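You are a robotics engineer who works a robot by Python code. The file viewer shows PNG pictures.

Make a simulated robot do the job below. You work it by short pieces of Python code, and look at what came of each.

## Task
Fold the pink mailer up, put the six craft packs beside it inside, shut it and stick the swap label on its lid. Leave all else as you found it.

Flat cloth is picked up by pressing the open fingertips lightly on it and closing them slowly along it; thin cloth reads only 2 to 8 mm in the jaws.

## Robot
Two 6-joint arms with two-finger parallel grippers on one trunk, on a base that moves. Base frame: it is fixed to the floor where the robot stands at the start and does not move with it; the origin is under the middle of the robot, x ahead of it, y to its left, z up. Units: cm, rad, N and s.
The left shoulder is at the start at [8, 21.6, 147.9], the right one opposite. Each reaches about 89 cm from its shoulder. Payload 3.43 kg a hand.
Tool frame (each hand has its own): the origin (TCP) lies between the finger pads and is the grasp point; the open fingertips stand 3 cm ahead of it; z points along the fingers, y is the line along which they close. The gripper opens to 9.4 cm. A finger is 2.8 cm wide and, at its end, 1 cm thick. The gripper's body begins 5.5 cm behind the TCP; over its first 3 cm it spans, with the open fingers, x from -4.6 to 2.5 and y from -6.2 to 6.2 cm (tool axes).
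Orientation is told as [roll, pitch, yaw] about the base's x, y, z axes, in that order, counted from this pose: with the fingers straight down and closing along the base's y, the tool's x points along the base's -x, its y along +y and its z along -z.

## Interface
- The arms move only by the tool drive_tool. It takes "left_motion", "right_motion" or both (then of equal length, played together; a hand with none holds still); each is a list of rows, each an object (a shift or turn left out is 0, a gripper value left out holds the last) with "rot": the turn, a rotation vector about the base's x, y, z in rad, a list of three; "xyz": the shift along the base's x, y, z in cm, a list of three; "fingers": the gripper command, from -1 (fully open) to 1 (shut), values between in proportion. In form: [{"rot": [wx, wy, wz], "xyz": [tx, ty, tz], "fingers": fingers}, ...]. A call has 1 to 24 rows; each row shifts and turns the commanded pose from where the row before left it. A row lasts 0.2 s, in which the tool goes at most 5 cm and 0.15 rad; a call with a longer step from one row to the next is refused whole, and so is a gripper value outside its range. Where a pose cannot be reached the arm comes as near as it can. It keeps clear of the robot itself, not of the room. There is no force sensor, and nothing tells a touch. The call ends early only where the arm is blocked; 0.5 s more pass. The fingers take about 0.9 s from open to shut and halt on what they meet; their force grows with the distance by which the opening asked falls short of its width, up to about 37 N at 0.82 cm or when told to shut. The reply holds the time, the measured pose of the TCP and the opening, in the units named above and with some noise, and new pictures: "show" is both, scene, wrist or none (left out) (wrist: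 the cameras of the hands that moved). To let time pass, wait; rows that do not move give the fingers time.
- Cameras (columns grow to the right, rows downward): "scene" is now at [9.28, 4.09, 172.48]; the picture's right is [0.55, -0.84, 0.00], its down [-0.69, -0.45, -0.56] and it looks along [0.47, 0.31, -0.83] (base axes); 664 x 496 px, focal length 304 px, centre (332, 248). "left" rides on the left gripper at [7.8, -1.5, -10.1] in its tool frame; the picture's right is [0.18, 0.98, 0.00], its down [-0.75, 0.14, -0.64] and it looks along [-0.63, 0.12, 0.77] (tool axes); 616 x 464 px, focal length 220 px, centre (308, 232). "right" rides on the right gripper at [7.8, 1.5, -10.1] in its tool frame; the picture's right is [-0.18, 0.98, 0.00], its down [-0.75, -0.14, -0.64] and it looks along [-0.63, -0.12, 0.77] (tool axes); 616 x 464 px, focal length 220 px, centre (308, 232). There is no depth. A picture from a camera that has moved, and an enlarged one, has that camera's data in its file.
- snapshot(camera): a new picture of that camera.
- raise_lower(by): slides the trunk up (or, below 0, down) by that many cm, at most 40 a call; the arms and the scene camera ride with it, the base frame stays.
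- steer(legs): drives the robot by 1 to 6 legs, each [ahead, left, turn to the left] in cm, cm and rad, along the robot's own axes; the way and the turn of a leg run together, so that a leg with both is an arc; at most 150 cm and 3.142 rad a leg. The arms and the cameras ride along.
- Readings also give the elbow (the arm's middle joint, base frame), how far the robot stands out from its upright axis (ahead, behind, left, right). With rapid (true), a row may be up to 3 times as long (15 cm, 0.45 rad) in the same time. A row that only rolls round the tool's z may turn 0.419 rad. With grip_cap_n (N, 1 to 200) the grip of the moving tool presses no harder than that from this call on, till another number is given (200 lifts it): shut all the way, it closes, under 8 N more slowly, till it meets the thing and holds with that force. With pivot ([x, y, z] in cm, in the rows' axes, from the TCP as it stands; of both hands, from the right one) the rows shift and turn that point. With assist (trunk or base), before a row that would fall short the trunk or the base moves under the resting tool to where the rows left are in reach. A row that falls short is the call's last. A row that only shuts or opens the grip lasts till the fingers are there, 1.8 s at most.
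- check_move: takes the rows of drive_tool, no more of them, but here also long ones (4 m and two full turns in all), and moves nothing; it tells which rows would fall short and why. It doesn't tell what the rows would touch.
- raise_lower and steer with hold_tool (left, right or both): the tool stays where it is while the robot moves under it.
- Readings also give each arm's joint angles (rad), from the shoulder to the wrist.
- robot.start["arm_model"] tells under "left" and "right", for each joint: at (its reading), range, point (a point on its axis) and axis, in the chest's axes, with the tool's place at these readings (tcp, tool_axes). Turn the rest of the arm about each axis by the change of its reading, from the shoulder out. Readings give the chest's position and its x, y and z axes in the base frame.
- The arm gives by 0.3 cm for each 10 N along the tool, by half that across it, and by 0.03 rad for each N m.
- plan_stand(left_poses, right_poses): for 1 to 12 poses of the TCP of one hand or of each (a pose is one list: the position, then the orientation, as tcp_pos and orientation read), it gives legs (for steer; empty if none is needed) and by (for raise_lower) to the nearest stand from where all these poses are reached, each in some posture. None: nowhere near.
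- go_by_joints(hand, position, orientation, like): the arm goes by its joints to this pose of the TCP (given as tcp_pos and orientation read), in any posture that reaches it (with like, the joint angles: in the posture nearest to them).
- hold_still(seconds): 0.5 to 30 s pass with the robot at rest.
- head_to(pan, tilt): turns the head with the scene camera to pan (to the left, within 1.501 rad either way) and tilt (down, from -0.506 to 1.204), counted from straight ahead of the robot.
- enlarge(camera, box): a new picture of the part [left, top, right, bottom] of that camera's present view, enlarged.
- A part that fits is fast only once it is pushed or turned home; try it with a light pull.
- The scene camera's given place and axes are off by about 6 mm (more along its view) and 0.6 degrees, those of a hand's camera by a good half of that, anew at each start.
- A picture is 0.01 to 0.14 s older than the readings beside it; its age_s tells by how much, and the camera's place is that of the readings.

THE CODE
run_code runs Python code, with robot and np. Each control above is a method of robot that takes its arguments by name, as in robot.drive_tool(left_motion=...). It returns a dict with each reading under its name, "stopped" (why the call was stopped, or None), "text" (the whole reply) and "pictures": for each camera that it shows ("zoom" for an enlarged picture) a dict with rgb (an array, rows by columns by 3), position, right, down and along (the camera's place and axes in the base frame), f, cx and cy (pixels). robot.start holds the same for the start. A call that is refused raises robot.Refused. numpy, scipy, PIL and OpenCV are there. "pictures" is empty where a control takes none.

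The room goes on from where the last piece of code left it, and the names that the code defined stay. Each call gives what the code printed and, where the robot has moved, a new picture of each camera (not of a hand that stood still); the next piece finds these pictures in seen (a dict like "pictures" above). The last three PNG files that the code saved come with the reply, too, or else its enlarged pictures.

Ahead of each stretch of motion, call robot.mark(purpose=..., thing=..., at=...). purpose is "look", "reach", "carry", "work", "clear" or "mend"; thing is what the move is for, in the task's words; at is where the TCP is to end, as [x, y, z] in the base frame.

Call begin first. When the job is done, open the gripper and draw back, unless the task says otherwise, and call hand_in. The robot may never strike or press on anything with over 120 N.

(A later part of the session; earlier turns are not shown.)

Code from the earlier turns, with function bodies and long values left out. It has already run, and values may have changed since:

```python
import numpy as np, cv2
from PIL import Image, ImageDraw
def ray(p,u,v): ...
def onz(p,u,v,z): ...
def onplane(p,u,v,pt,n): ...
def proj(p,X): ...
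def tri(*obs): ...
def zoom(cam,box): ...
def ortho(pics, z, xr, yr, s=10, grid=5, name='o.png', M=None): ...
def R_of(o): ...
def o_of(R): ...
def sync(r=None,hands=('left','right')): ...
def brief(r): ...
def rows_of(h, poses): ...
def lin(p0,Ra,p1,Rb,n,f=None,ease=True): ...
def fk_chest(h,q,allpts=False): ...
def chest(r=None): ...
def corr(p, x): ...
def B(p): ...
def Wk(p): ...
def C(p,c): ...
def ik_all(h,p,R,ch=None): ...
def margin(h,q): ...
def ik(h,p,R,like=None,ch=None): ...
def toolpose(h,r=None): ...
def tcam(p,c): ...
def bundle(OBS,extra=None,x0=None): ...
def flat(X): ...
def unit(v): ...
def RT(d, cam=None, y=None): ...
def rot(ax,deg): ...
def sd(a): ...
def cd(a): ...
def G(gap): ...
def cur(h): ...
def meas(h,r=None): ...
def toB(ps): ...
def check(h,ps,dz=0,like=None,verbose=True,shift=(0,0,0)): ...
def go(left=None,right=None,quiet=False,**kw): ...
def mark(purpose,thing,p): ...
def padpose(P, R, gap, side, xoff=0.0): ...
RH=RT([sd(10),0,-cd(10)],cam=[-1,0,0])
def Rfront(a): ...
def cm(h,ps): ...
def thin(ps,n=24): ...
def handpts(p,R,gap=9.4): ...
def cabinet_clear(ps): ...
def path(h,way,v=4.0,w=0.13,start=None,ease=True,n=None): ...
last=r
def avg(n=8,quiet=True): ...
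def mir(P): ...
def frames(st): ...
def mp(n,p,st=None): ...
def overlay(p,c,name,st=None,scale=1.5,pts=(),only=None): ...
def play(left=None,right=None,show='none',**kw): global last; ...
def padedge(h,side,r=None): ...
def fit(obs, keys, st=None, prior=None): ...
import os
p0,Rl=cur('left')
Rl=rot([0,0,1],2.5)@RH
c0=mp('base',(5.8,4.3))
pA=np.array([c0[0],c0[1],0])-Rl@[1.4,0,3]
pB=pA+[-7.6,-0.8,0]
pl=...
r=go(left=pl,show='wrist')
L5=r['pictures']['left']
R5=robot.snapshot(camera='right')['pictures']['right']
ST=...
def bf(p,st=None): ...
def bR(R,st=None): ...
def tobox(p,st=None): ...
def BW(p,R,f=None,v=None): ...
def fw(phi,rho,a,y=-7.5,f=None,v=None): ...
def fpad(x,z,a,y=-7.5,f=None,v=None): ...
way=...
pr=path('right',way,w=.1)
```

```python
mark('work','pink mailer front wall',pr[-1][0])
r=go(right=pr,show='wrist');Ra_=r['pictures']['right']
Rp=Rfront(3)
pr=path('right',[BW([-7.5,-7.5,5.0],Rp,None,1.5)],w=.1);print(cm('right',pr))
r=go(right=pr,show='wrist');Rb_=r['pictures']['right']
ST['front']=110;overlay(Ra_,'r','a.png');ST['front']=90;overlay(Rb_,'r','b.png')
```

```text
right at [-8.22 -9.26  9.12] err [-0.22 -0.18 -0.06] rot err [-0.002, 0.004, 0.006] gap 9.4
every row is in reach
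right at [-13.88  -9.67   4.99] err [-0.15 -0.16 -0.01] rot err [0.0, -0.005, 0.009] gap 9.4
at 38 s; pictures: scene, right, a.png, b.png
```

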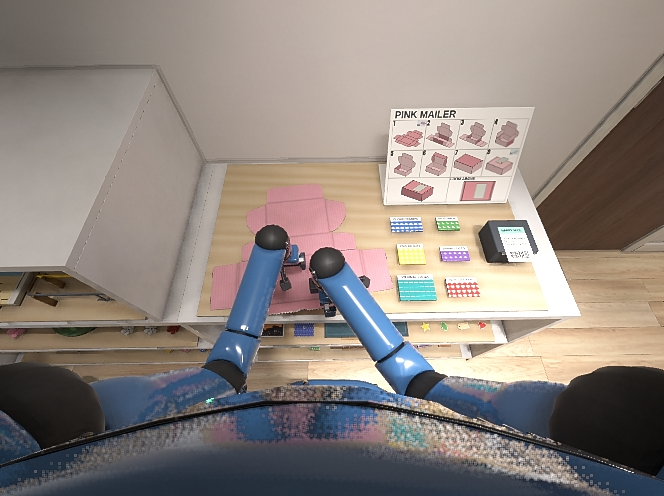

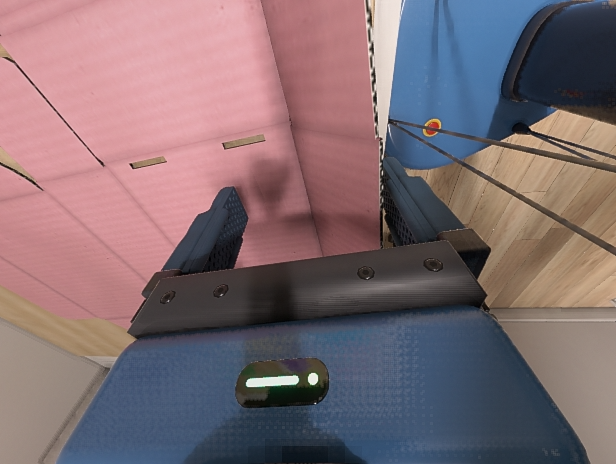

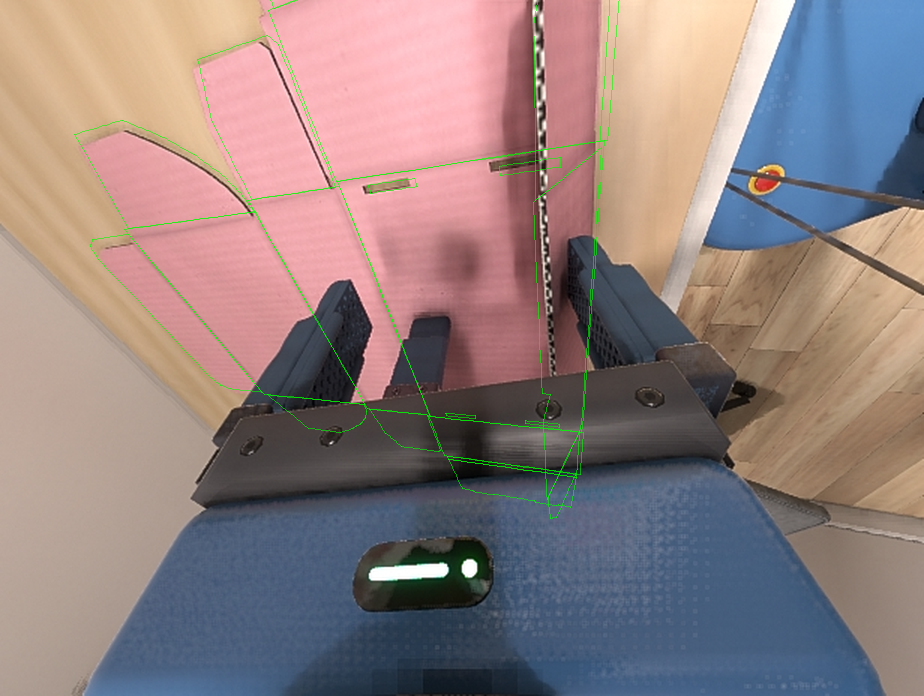

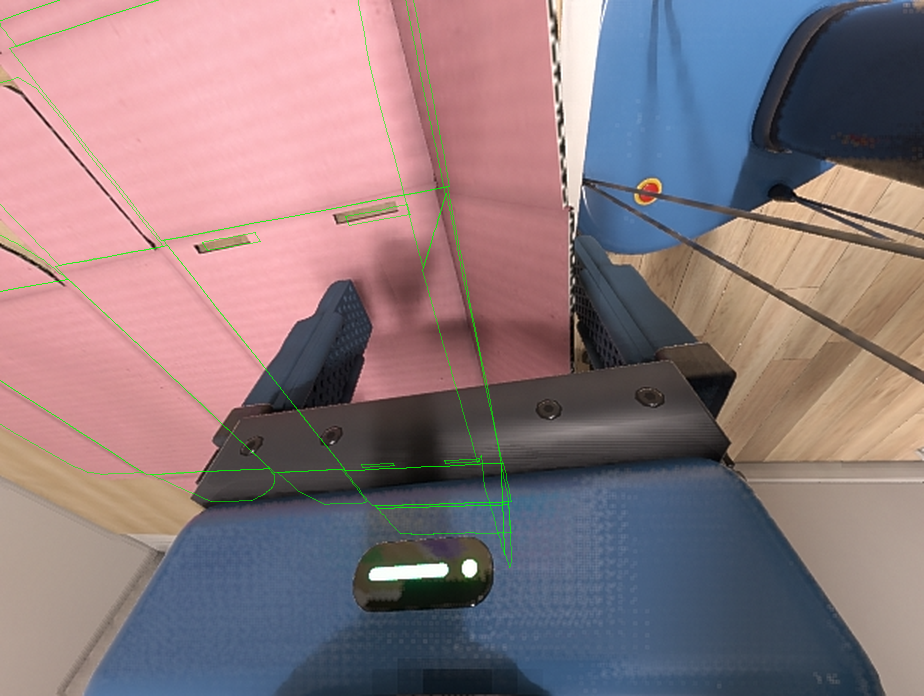

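```python
zz=zoom('right',[200,60,420,260])
sb=fit([(Rb_,'r','base',(-5.46,-10.92),263,134),(Rb_,'r','base',(-5.46,-10.48),265,140),(Rb_,'r','base',(-2.41,-10.92),222,143.5),(Rb_,'r','base',(-2.41,-10.48),224,149.5),(Rb_,'r','base',(2.41,-10.92),163,155.5),(Rb_,'r','base',(5.46,-10.48),133,169),
(Rb_,'r','front',(-14.68,-11.07),379,138)],['x','y','z','yaw','front'],{**ST,'front':60})
overlay(zz,'r','a.png',sb)
```

```text
{'x': -6.59, 'y': -1.57, 'z': -0.1, 'yaw': 6.01, 'front': 49.35} res cm [-0.03, -0.01, -0.01, 0.04, -0.01, -0.04, 0.05, -0.03, -0.0, 0.05, -0.0, -0.01, 0.01, 0.01]
at 38 s; pictures: a.png
```

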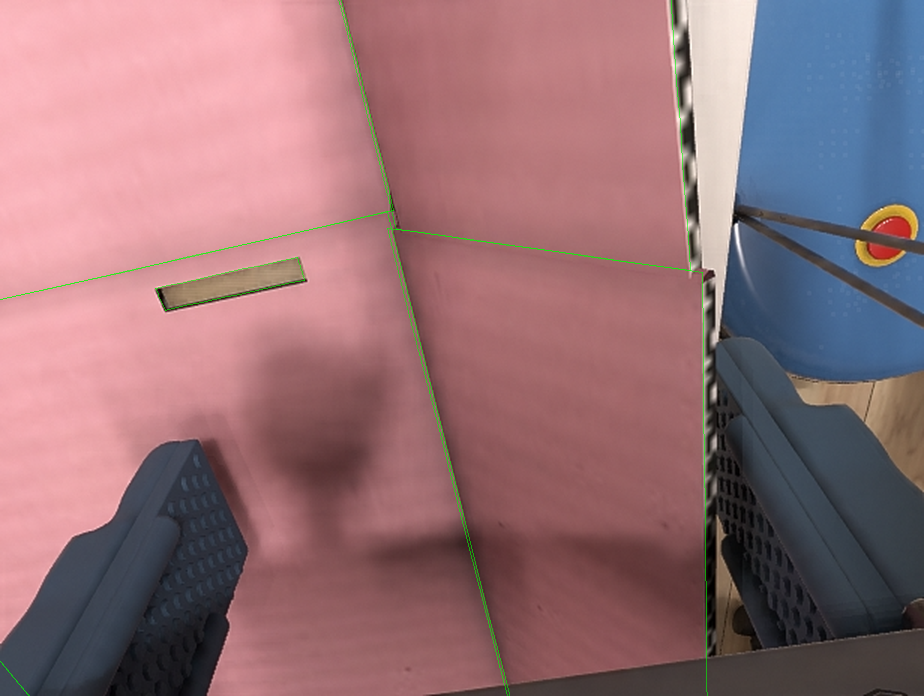

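```python
ST.update(sb)
p0,Rr=cur('right')
pr=path('right',[(p0+bR(np.eye(3))@[-2.6,0,-1.0],Rr,None,1.0)]);mark('look','pink mailer front wall',pr[-1][0])
r=go(right=pr,show='wrist');Rc_=r['pictures']['right']
zz=zoom('right',[200,60,420,260]);overlay(zz,'r','a.png',{**ST,'front':30})
```

```text
right at [-16.3   -9.9    4.15] err [ 0.02 -0.12  0.15] rot err [0.0, -0.005, 0.009] gap 9.4
at 39 s; pictures: scene, right, a.png
```

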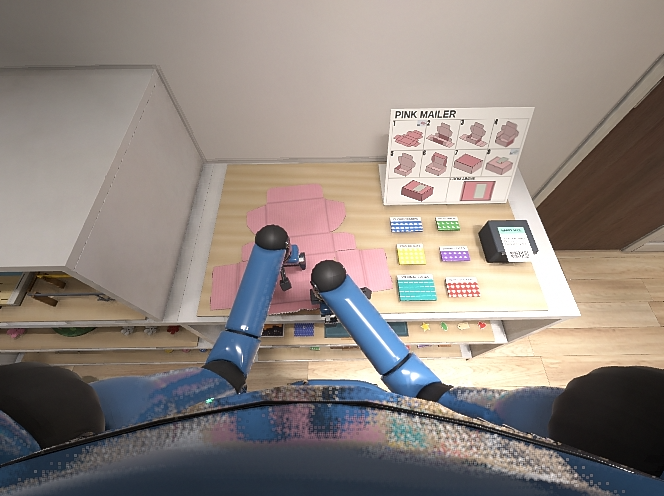

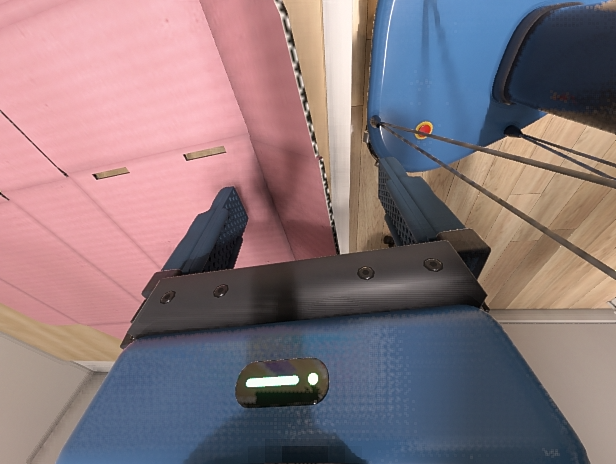

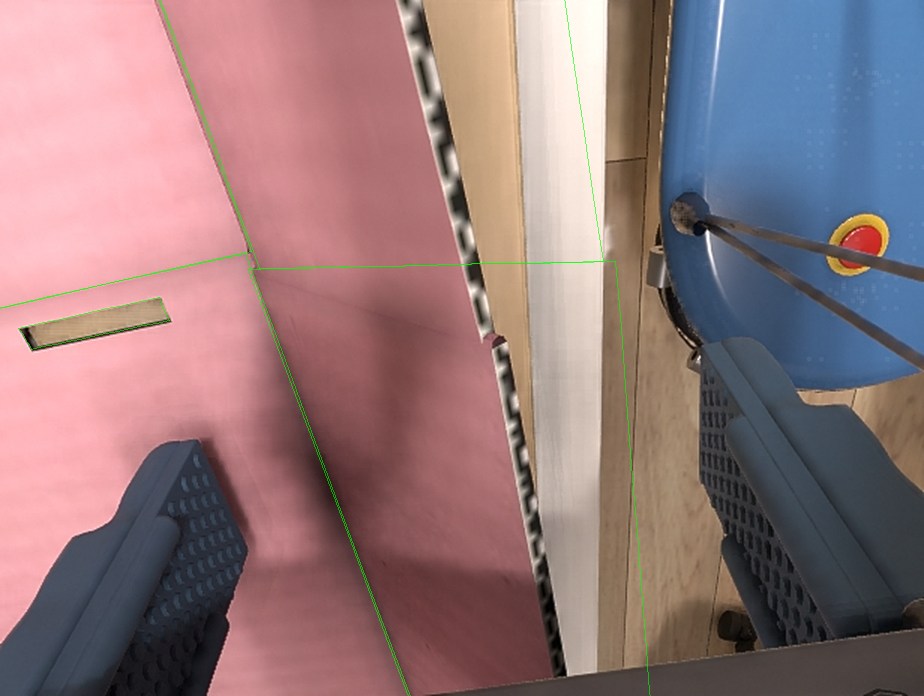

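```python
sb=fit([(zz,'r','base',(-5.46,-10.92),161/1.5,298/1.5),(zz,'r','base',(-2.41,-10.48),33/1.5,351/1.5),(zz,'r','base',(-5.46,-10.48),171/1.5,320/1.5),(zz,'r','front',(-14.68,-11.07),492/1.5,347/1.5)],['x','y','front'],{**ST,'front':50})
way=[fpad(-12.3,2.8,10,v=1.5),fw(55,5.5,15,v=1.5),fw(70,5.5,15,v=1.5),fw(90,5.5,15,v=1.5),fw(110,5.5,15,v=1.5),fw(125,5.6,15,v=1.3),fw(138,5.7,15,v=1.2),fw(150,5.8,15,v=.8)]
pr=path('right',way,w=.1);check('right',pr);print(cm('right',thin(pr)))
mark('work','pink mailer front wall',pr[-1][0])
r=go(right=pr,show='wrist');Ra_=r['pictures']['right']
way=[fw(125,6.0,15,v=1.5),fw(100,5.8,12,v=1.8),BW([-7.3,-7.5,5.5],Rp,None,1.8)]
pr=path('right',way,w=.1);r=go(right=pr,show='wrist');Rb_=r['pictures']['right']
overlay(Ra_,'r','a.png',{**ST,'front':150});overlay(Rb_,'r','b.png',{**ST,'front':90})
```

```text
{'x': -6.62, 'y': -1.55, 'front': 50.34} res cm [0.0, 0.01, 0.01, -0.02, 0.01, 0.03, -0.02, -0.04]
right rows 13 margin (np.float64(0.34), 'row', 0, 'joint', 6) max joint step 0.05 wrist dist 53.9 end q [-0.56  0.2   0.    1.55 -0.11 -1.5  -1.14]
every row is in reach
right at [-4.78 -8.99  7.29] err [-0.36 -0.11  0.38] rot err [-0.001, 0.02, 0.003] gap 9.4
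right at [-13.46  -9.72   5.81] err [-0.39  0.07  0.31] rot err [-0.003, 0.011, 0.011] gap 9.4
at 45 s; pictures: scene, right, a.png, b.png
```

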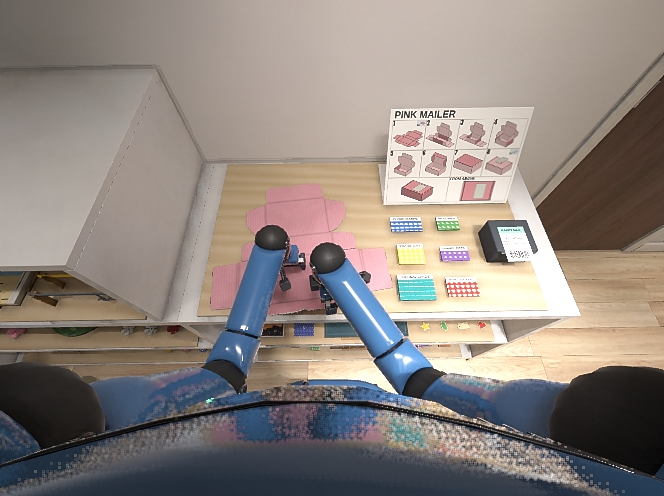

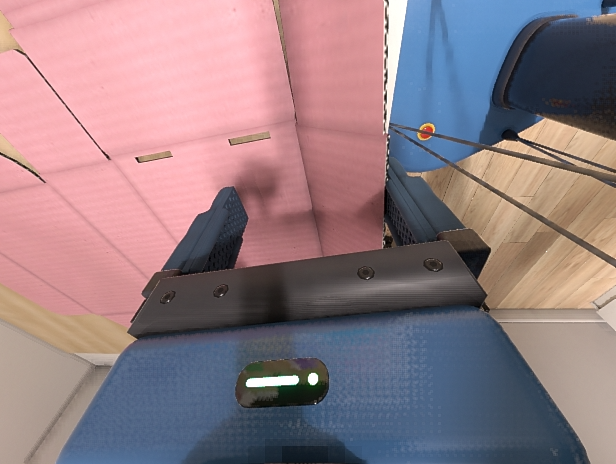

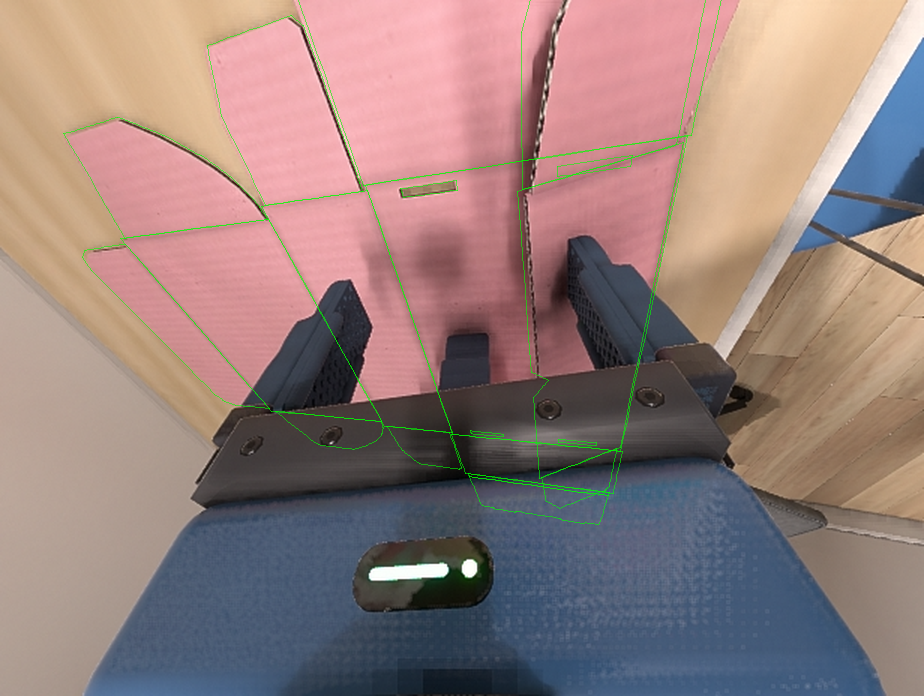

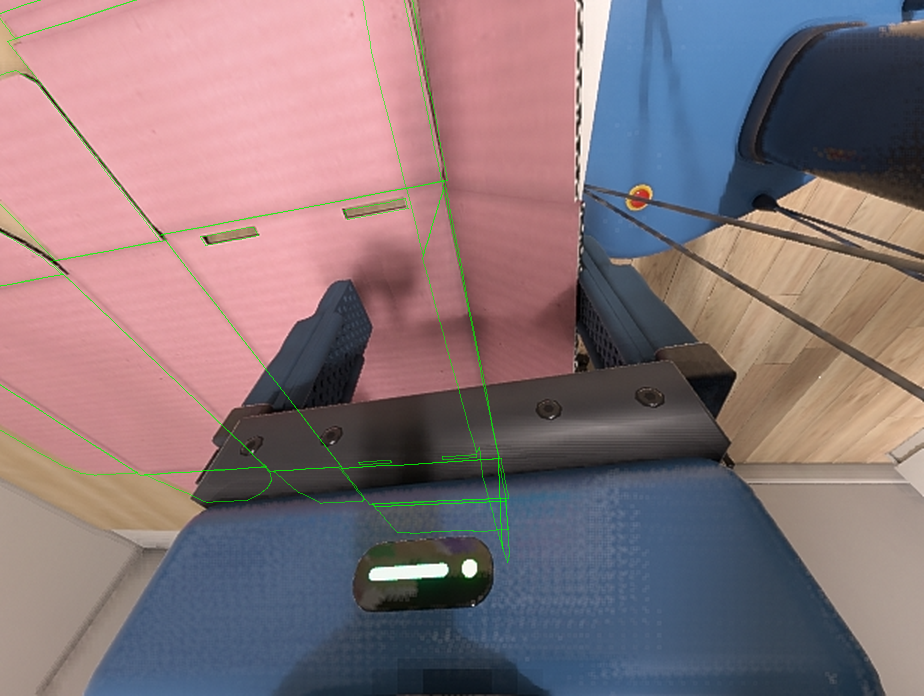

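```python
zz=zoom('right',[200,60,420,260]);z3=zoom('right',[340,90,440,190])
print(last['text'])
print(tobox(padedge('right',1)))
```

```text
time: 44.5
left_tcp_pos: [54.05, 72.7, 84.38]
left_orientation: [-0.001, -0.189, 0.213]
left_finger_gap: 9.38
left_joint angles: [-0.206, 0.084, 0.0, 1.583, -0.051, -1.485, 0.276]
left_elbow: [18.21, 74.16, 105.31]
right_tcp_pos: [46.53, 58.51, 86.95]
right_orientation: [-0.041, 0.002, 1.854]
right_finger_gap: 9.4
right_joint angles: [-0.616, 0.082, 0.0, 1.676, -0.021, -1.724, -1.098]
right_elbow: [22.76, 36.41, 105.19]
right joints allow a turn about the tool's z of: [3.491, -1.92]
trunk travel left (down, up): [-74.1, 9.9]
robot x, y, heading: [7.06, 52.01, 0.141]
stands out: [53.0, 36.6, 32.6, 33.9]
chest position: [6.62, 51.76, 140.86]
chest axes: [[0.9897, 0.1433, 0.0018], [-0.1433, 0.9897, 0.0007], [-0.0017, -0.001, 1.0]]
head pan, tilt: [0.0, 1.052]
[-12.26  -7.45   2.62]
at 45 s; pictures: 153_zoom.png, 154_zoom.png
```

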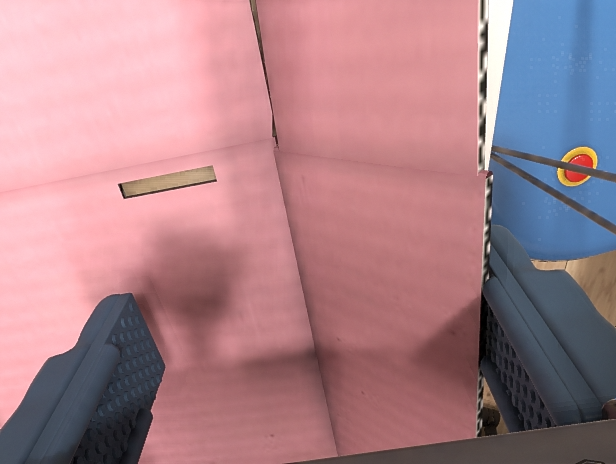

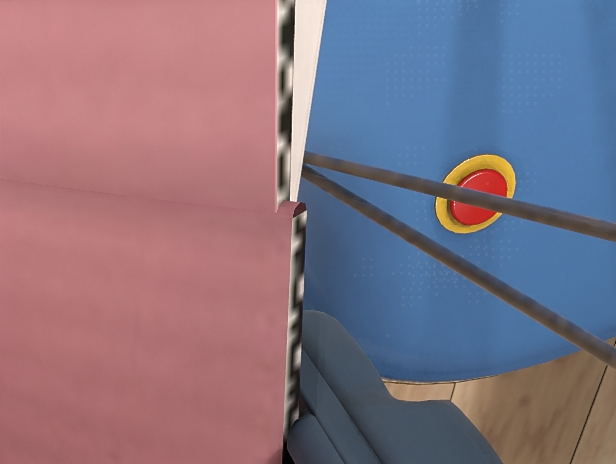

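```python
sb=fit([(zz,'r','base',(-5.46,-10.92),213,166),(zz,'r','base',(-2.41,-10.48),123,198),(zz,'r','base',(-5.46,-10.48),217,181),(zz,'r','base',(-2.41,-10.92),118,184),(Rb_,'r','base',(5.46,-10.48),139,162.5),(z3,'r','front',(-14.68,-11.07),294,210)],['x','y','z','yaw','front'],{**ST,'front':50})
print(tobox(padedge('right',1),sb),tobox(mp('front',(-14.68,-7.5,-.2),sb),sb))
sa=fit([(Ra_,'r','base',(2.41,-10.92),455/1.5,180/1.5),(Ra_,'r','base',(5.46,-10.48),402/1.5,198/1.5),(Ra_,'r','front',(-14.68,-11.07,-.1),526/1.5,194/1.5),(Ra_,'r','bearR',(7.7,-17.6),291/1.5,18/1.5)],['x','y','front'],{**sb,'front':150})
```

```text
{'x': -6.44, 'y': -1.52, 'z': -0.48, 'yaw': 6.23, 'front': 46.59} res cm [-0.03, 0.01, 0.06, 0.0, -0.02, 0.0, 0.04, -0.0, -0.03, 0.0, -0.01, -0.01]
[-12.44  -7.43   2.62] [-12.48  -7.5    4.64]
{'x': -6.2, 'y': -1.74, 'front': 139.17} res cm [-0.31, -0.26, -0.24, -0.33, 0.04, -0.15, 0.47, 0.33]
at 45 s; pictures: none, as the robot has not moved
```

```python
p0,Rr=cur('right')
pr=path('right',[(p0+bR(np.eye(3))@[-2.4,0,-1.5],Rr,None,1.0)]);mark('look','pink mailer front wall',pr[-1][0])
r=go(right=pr,show='wrist');Rc_=r['pictures']['right']
zz=zoom('right',[160,60,380,260])
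r=robot.hold_still(seconds=2);last=r;print(meas('right')[0]-cur('right')[0],meas('left')[0]-cur('left')[0])
zz2=zoom('right',[160,60,380,260])
```

```text
right at [-15.45 -10.15   4.08] err [ 0.01 -0.1   0.08] rot err [-0.002, -0.006, 0.009] gap 9.4
[-0.14 -0.01  0.02] [ 0.08 -0.07  0.69]
at 48 s; pictures: scene, right, 156_zoom.png, 158_zoom.png
```

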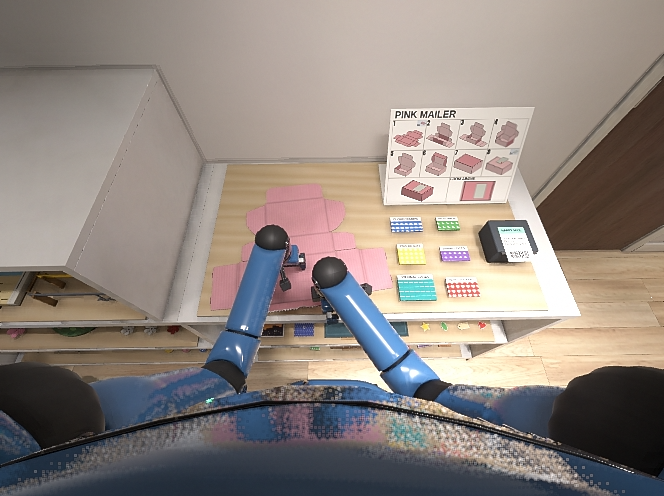

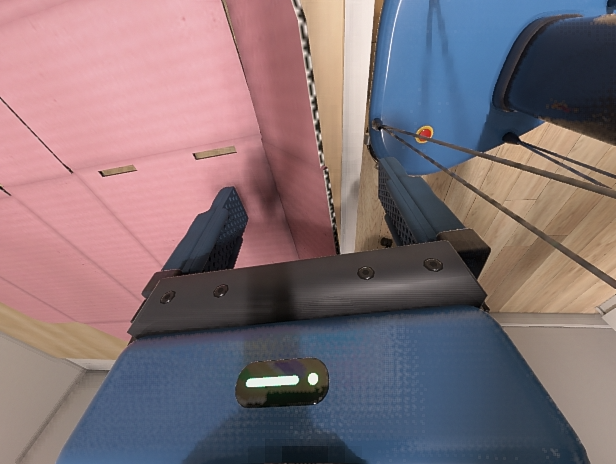

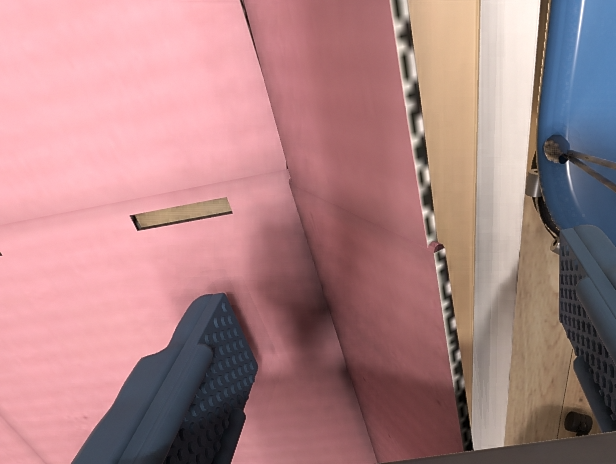

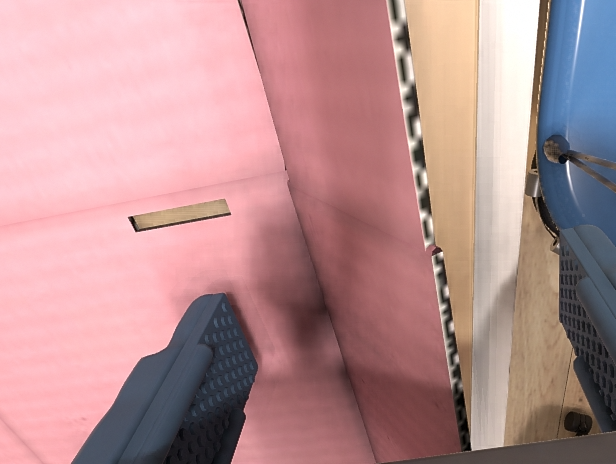

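```python
R6=robot.snapshot(camera='right')['pictures']['right']
sb=fit([(zz2,'r','base',(-5.46,-10.92),226,198),(zz2,'r','base',(-2.41,-10.48),134,232),(zz2,'r','base',(-5.46,-10.48),231,214),(zz2,'r','base',(-2.41,-10.92),127,217),(R6,'r','base',(5.46,-10.48),102,179),(R6,'r','base',(2.41,-10.92),131,166),(zz2,'r','front',(-14.68,-11.07),433,255)],['x','y','z','yaw','front'],{**ST,'front':50})
ST.update(sb)
overlay(R6,'r','a.png',scale=2)
L6=robot.snapshot(camera='left')['pictures']['left'];overlay(L6,'l','b.png')
zs=zoom('scene',[200,225,400,335]);overlay(zs,'s','c.png')
```

```text
{'x': -6.93, 'y': -1.69, 'z': 0.04, 'yaw': 7.17, 'front': 56.94} res cm [-0.03, 0.01, 0.05, 0.02, 0.02, -0.01, 0.01, 0.03, -0.07, -0.02, 0.05, 0.02, -0.02, -0.06]
at 48 s; pictures: a.png, b.png, c.png
```

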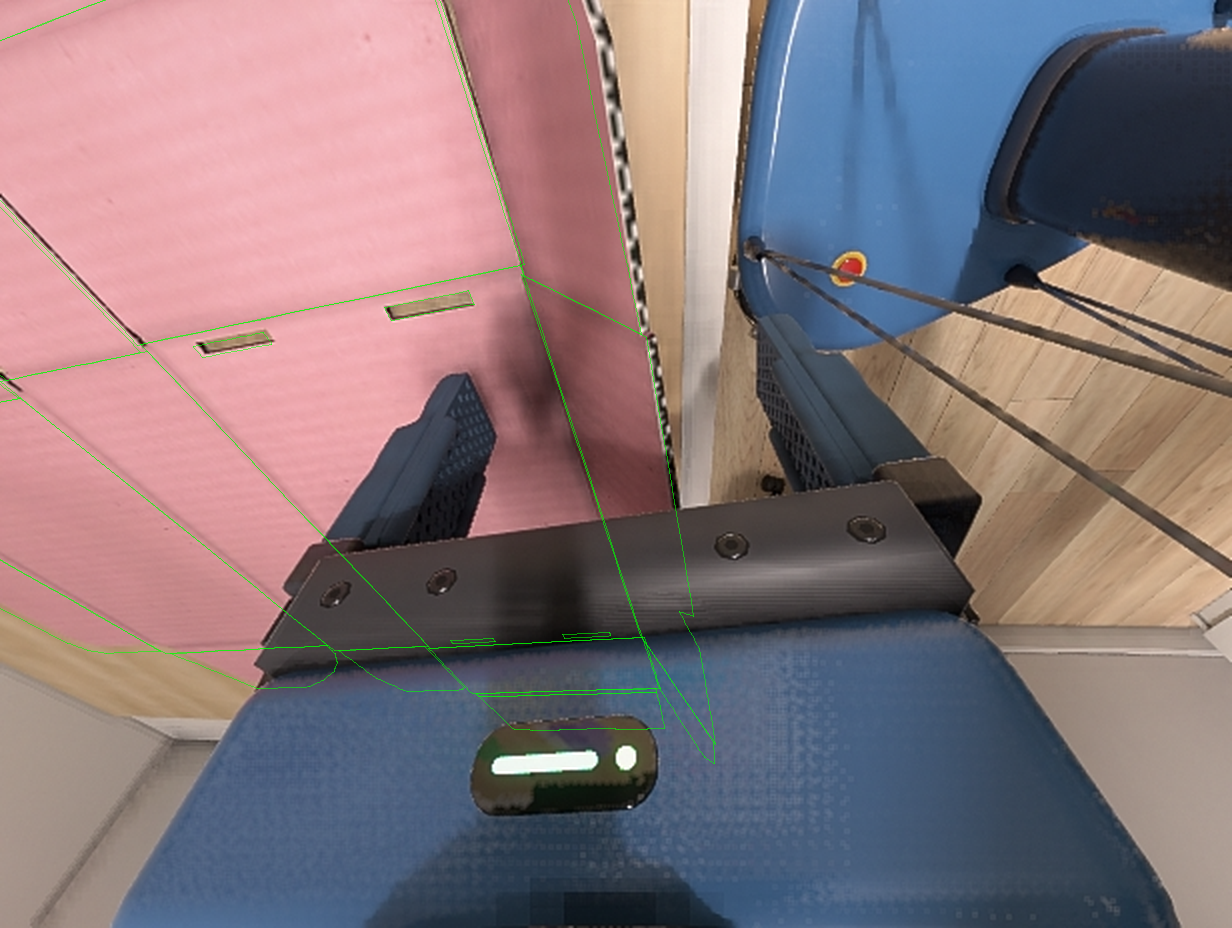

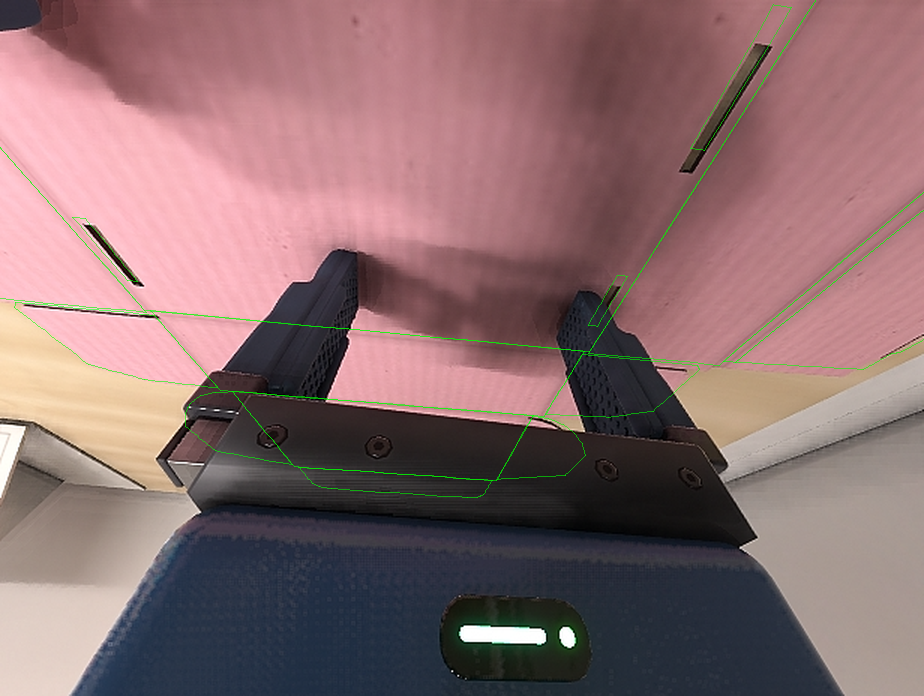

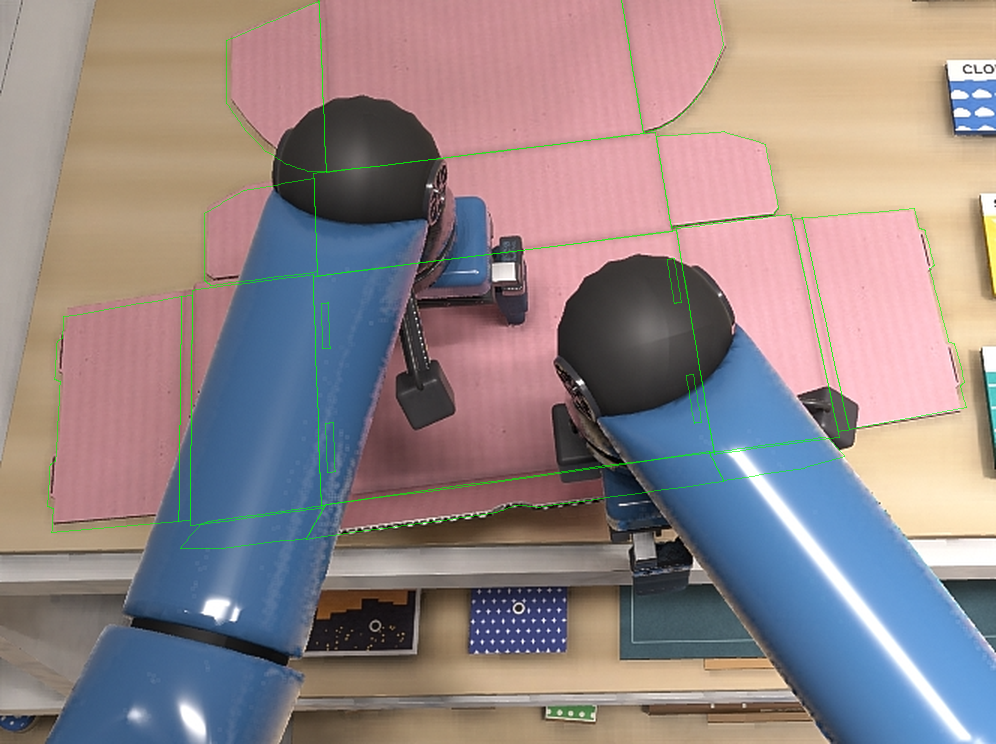

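```python
fs=sorted(os.listdir('pics'));print(fs[-32:])
sc=[f for f in fs if 'scene' in f and f.endswith('png')][-4:]
W=Image.new('RGB',(1200,640))
for i,f in enumerate(sc):
    I=Image.open('pics/'+f).convert('RGB').crop((255,290,315,322)).resize((600,320),Image.BICUBIC);ImageDraw.Draw(I).text((3,3),f);W.paste(I,((i%2)*600,(i//2)*320))
W.save('a.png')
```

```text
['150_right.json', '150_right.png', '151_right.json', '151_right.png', '152_left.json', '152_left.png', '152_right.json', '152_right.png', '152_scene.json', '152_scene.png', '153_zoom.json', '153_zoom.png', '154_zoom.json', '154_zoom.png', '155_right.json', '155_right.png', '156_zoom.json', '156_zoom.png', '158_zoom.json', '158_zoom.png', '159_left.json', '159_left.png', '159_right.json', '159_right.png', '159_scene.json', '159_scene.png', '160_right.json', '160_right.png', '161_left.json', '161_left.png', '162_zoom.json', '162_zoom.png']
at 48 s; pictures: a.png
```

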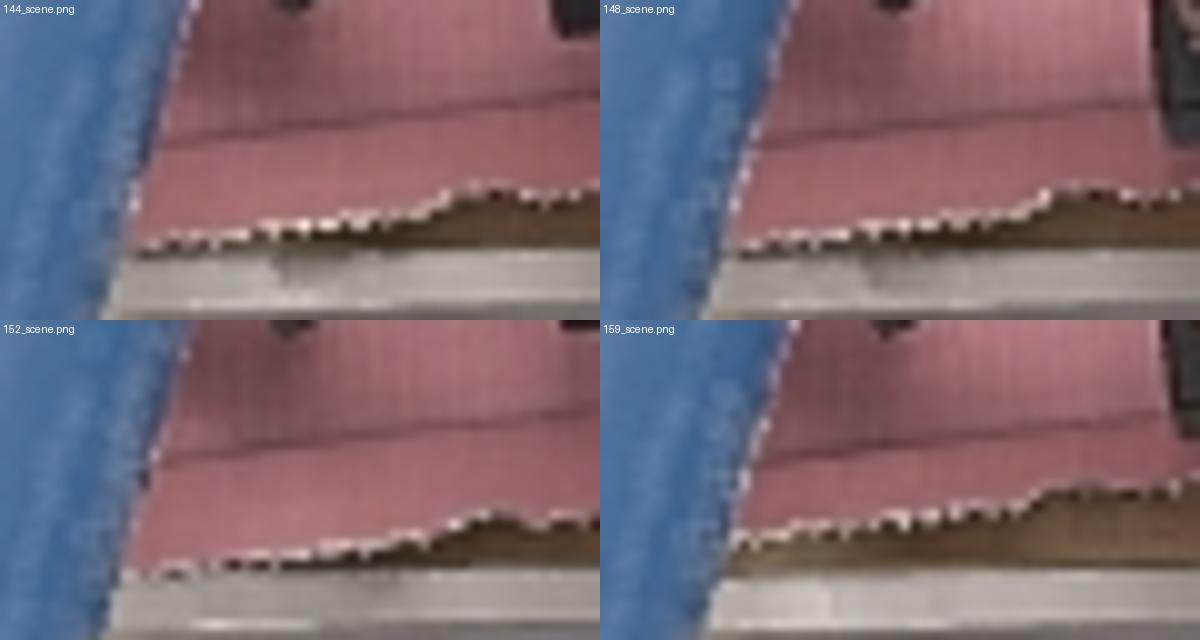

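```python
ST.update(x=-6.65,y=-1.55,z=-0.1,yaw=6.3)
way=[fpad(-13.2,4.2,10,v=1.5),fw(55,6.3,15,v=1.5),fw(70,6.2,15,v=1.5),fw(90,6.0,15,v=1.5),fw(110,6.0,15,v=1.5),fw(125,6.0,15,v=1.3),fw(138,6.0,15,v=.8)]
pr=path('right',way,w=.1);mark('work','pink mailer front wall',pr[-1][0])
r=go(right=pr);r=robot.hold_still(seconds=3);last=r;print(meas('right')[0]-cur('right')[0])
Ra_=robot.snapshot(camera='right')['pictures']['right']
way=[fw(125,6.2,15,v=1.2),fw(110,6.3,15,v=1.2),fw(95,6.4,15,v=1.2),fw(80,6.6,12,v=1.2),fw(65,6.9,8,v=1.2),fw(50,7.6,5,v=1.2)]
pr=path('right',way,w=.1);r=go(right=pr,show='wrist');Rb_=r['pictures']['right']
overlay(Ra_,'r','a.png',{**ST,'front':138});overlay(Rb_,'r','b.png',{**ST,'front':70})
```

```text
right at [-5.12 -8.94  8.15] err [-0.11 -0.03  0.12] rot err [-0.003, 0.005, 0.004] gap 9.4
[-0.13 -0.03  0.14]
right at [-13.7   -9.98   9.02] err [-0.06 -0.11 -0.1 ] rot err [0.001, -0.007, -0.0] gap 9.4
at 56 s; pictures: scene, right, a.png, b.png
```

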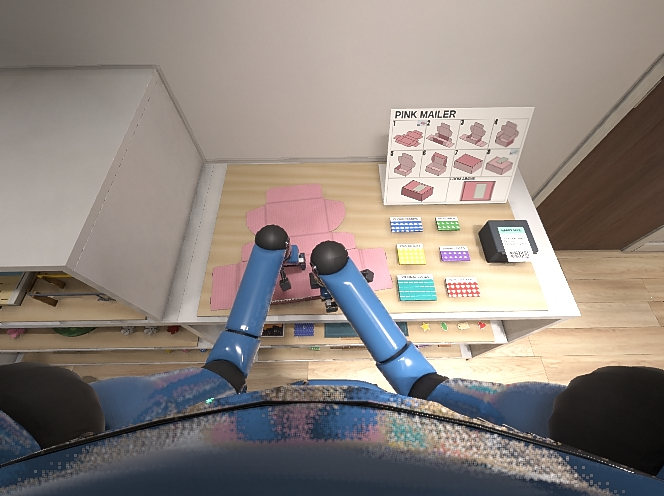

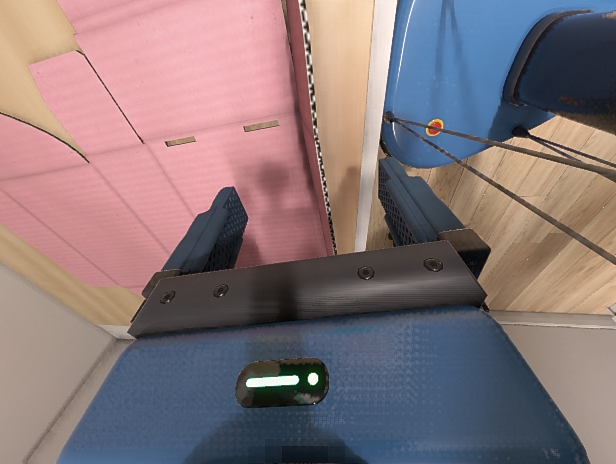

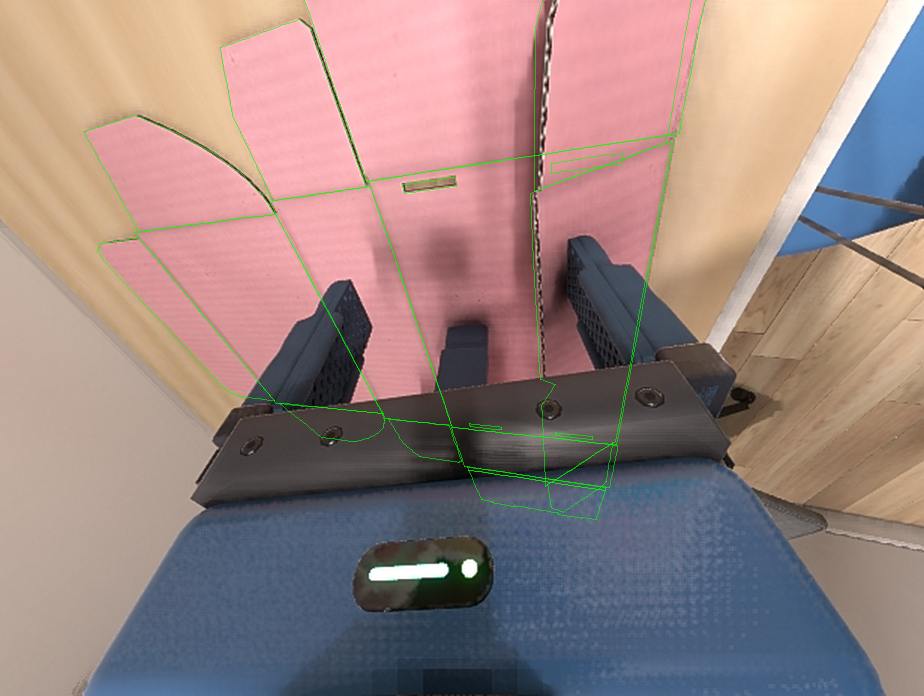

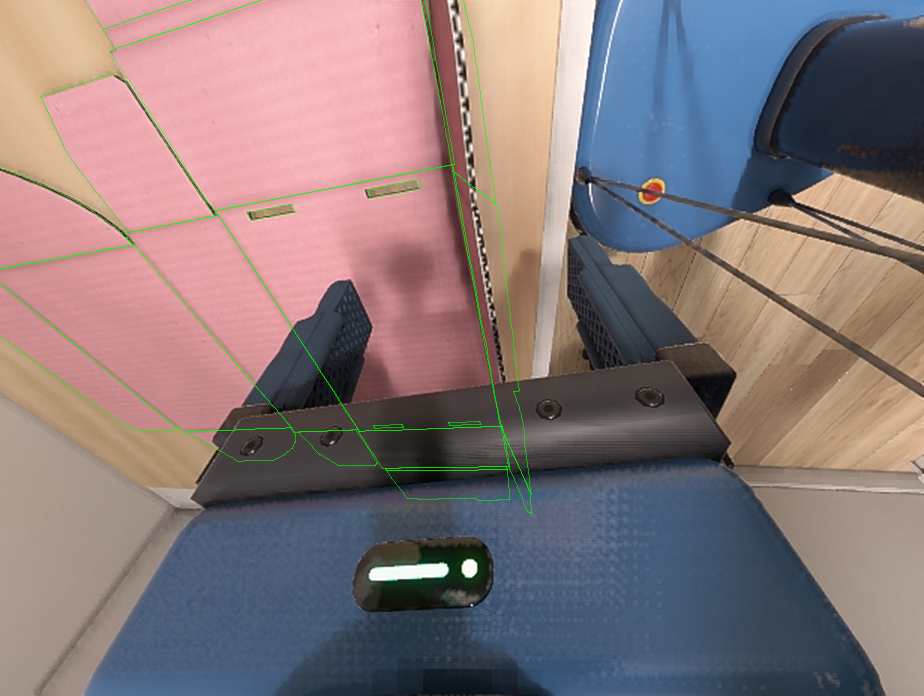

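```python
zz=zoom('right',[220,60,380,200])
s2=fit([(Rb_,'r','base',(-5.46,-10.92),276,120),(Rb_,'r','base',(-2.41,-10.48),245,132),(Rb_,'r','base',(5.46,-10.48),168,146.5),(Rb_,'r','base',(2.41,-10.92),194,136)],['x','y','yaw'],{**ST,'front':78})
overlay(zz,'r','a.png',{**s2,'front':78})
zs=zoom('scene',[240,270,330,325]);overlay(zs,'s','b.png',{**s2,'front':78})
```

```text
{'x': -6.63, 'y': -1.57, 'yaw': 6.85} res cm [0.17, -0.05, 0.04, -0.02, -0.12, 0.07, -0.08, 0.05]
at 56 s; pictures: a.png, b.png
```

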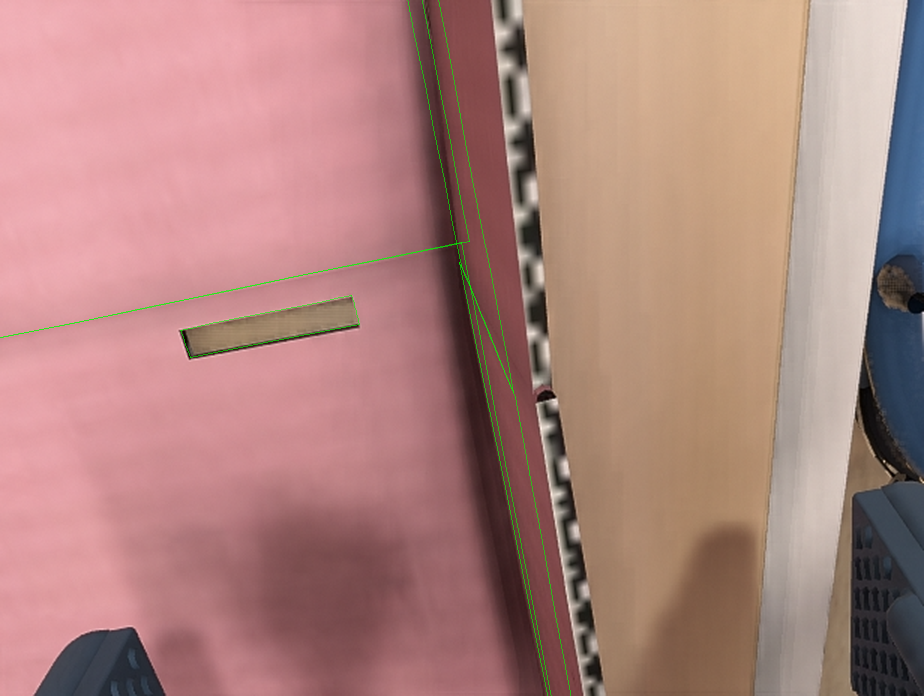

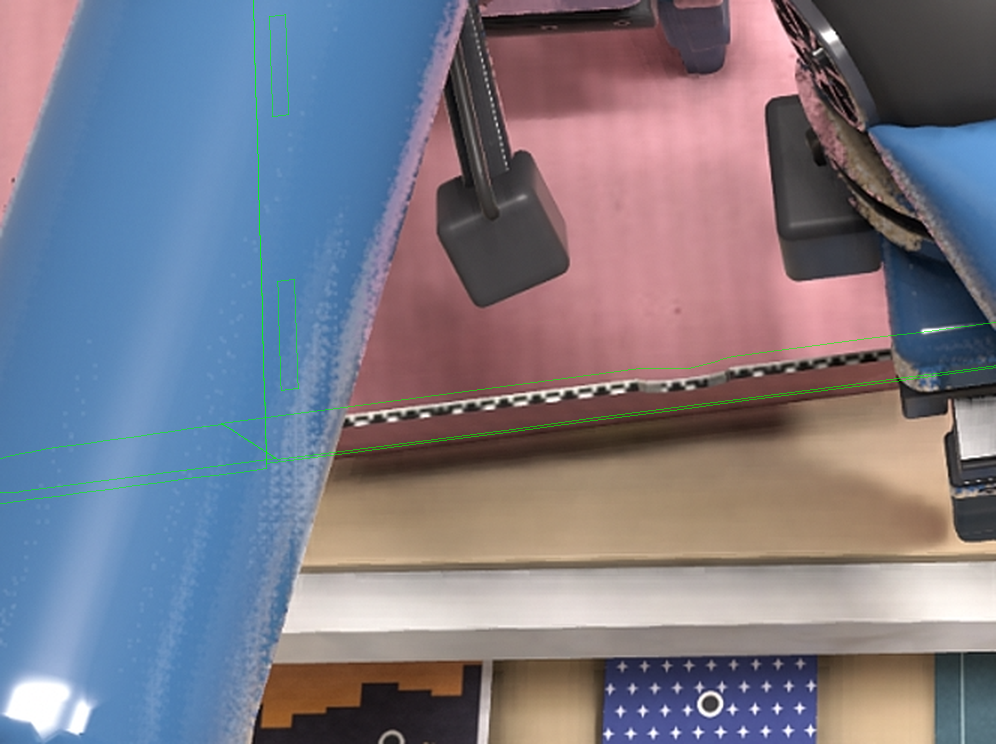

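```python
ST.update(x=-6.6,y=-1.57,yaw=6.6)
way=[fw(68,6.3,10,v=1.5),fw(90,6.0,15,v=1.5),fw(110,6.0,15,v=1.5),fw(125,6.0,15,v=1.5),fw(138,6.0,15,v=1.2),fw(151,6.1,15,v=.7),fw(152,6.1,15,v=.15),
     fw(138,6.2,15,v=1.2),fw(125,6.2,15,v=1.5),fw(110,6.3,15,v=1.5),fw(95,6.4,13,v=1.5),fw(80,6.6,9,v=1.5),fw(55,7.4,3,v=1.5)]
pr=path('right',way,w=.1);mark('work','pink mailer front wall',pr[-1][0]);print(len(pr))
r=go(right=pr,show='wrist');Rb_=r['pictures']['right']
overlay(Rb_,'r','a.png',{**ST,'front':88})
zs=zoom('scene',[240,270,330,325]);overlay(zs,'s','b.png',{**ST,'front':88})
```

```text
18
right at [-12.92  -9.84   9.3 ] err [-0.12 -0.01  0.1 ] rot err [-0.003, -0.009, 0.002] gap 9.4
at 60 s; pictures: scene, right, a.png, b.png
```

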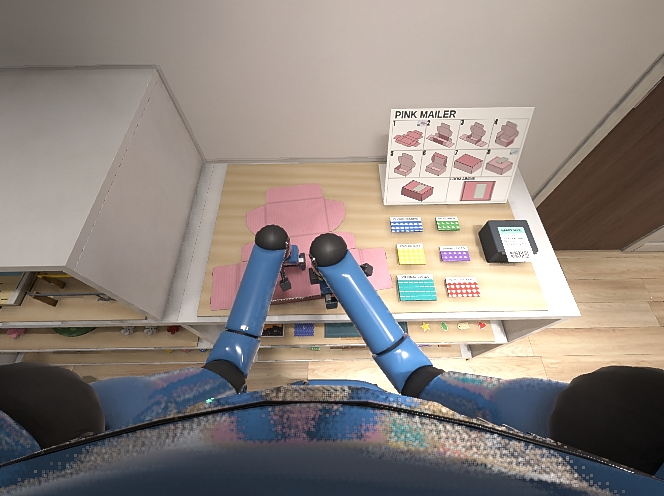

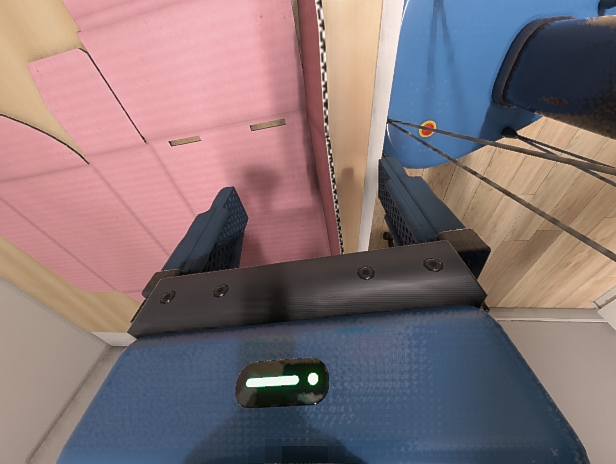

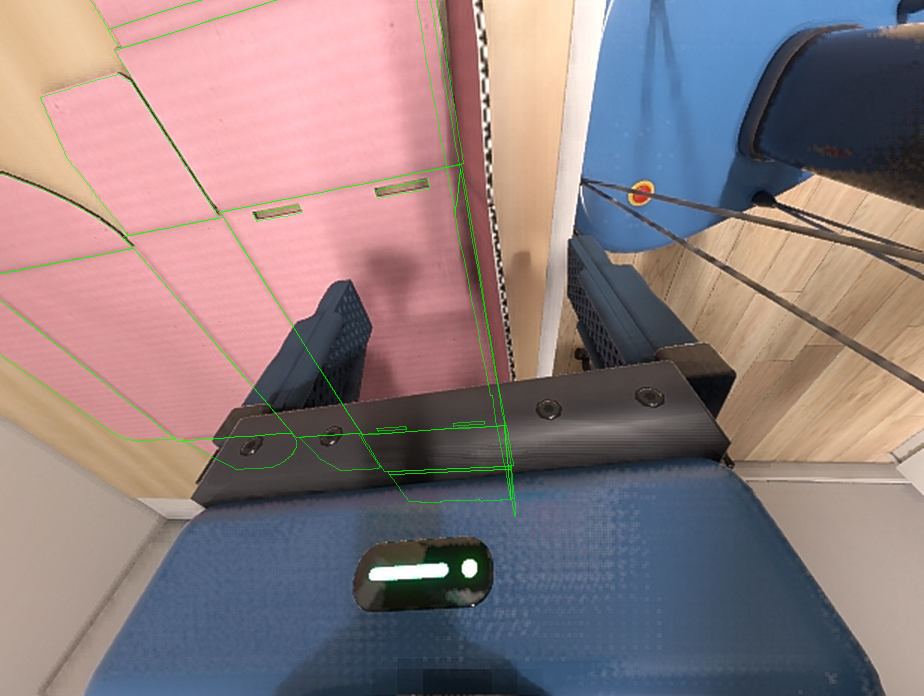

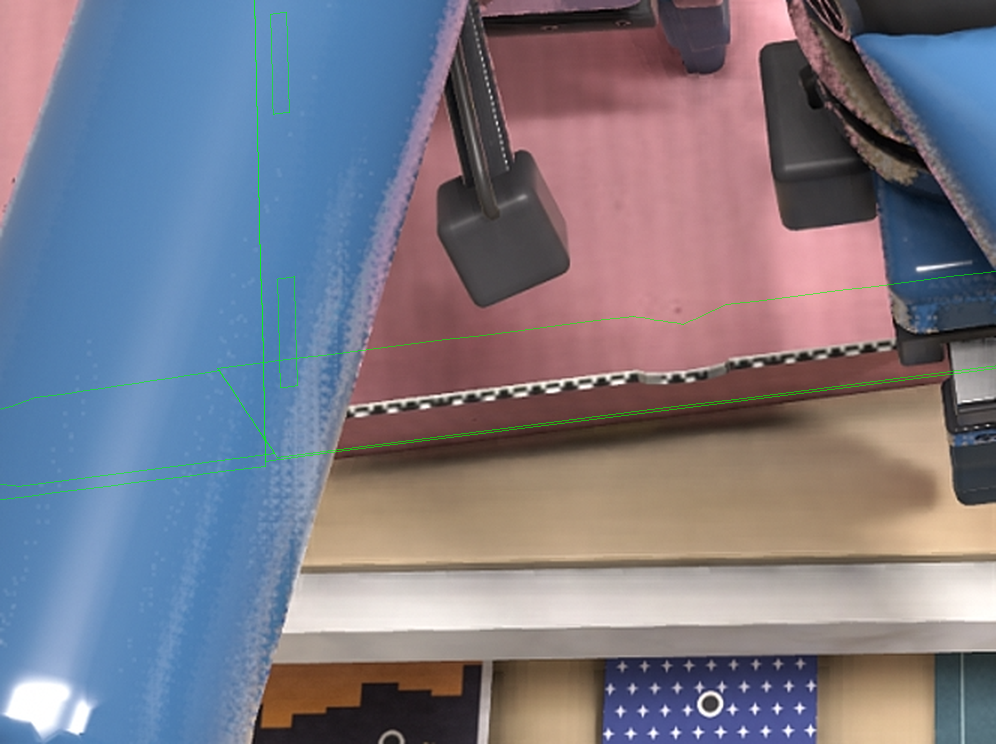

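```python
ST['front']=77.5
from scipy.spatial import cKDTree
from matplotlib.path import Path as MPath
```

```text
Traceback (most recent call last):
  File "code53", line 4, in <module>
    from matplotlib.path import Path as MPath
ModuleNotFoundError: No module named 'matplotlib'
at 60 s; pictures: none, as the robot has not moved
```

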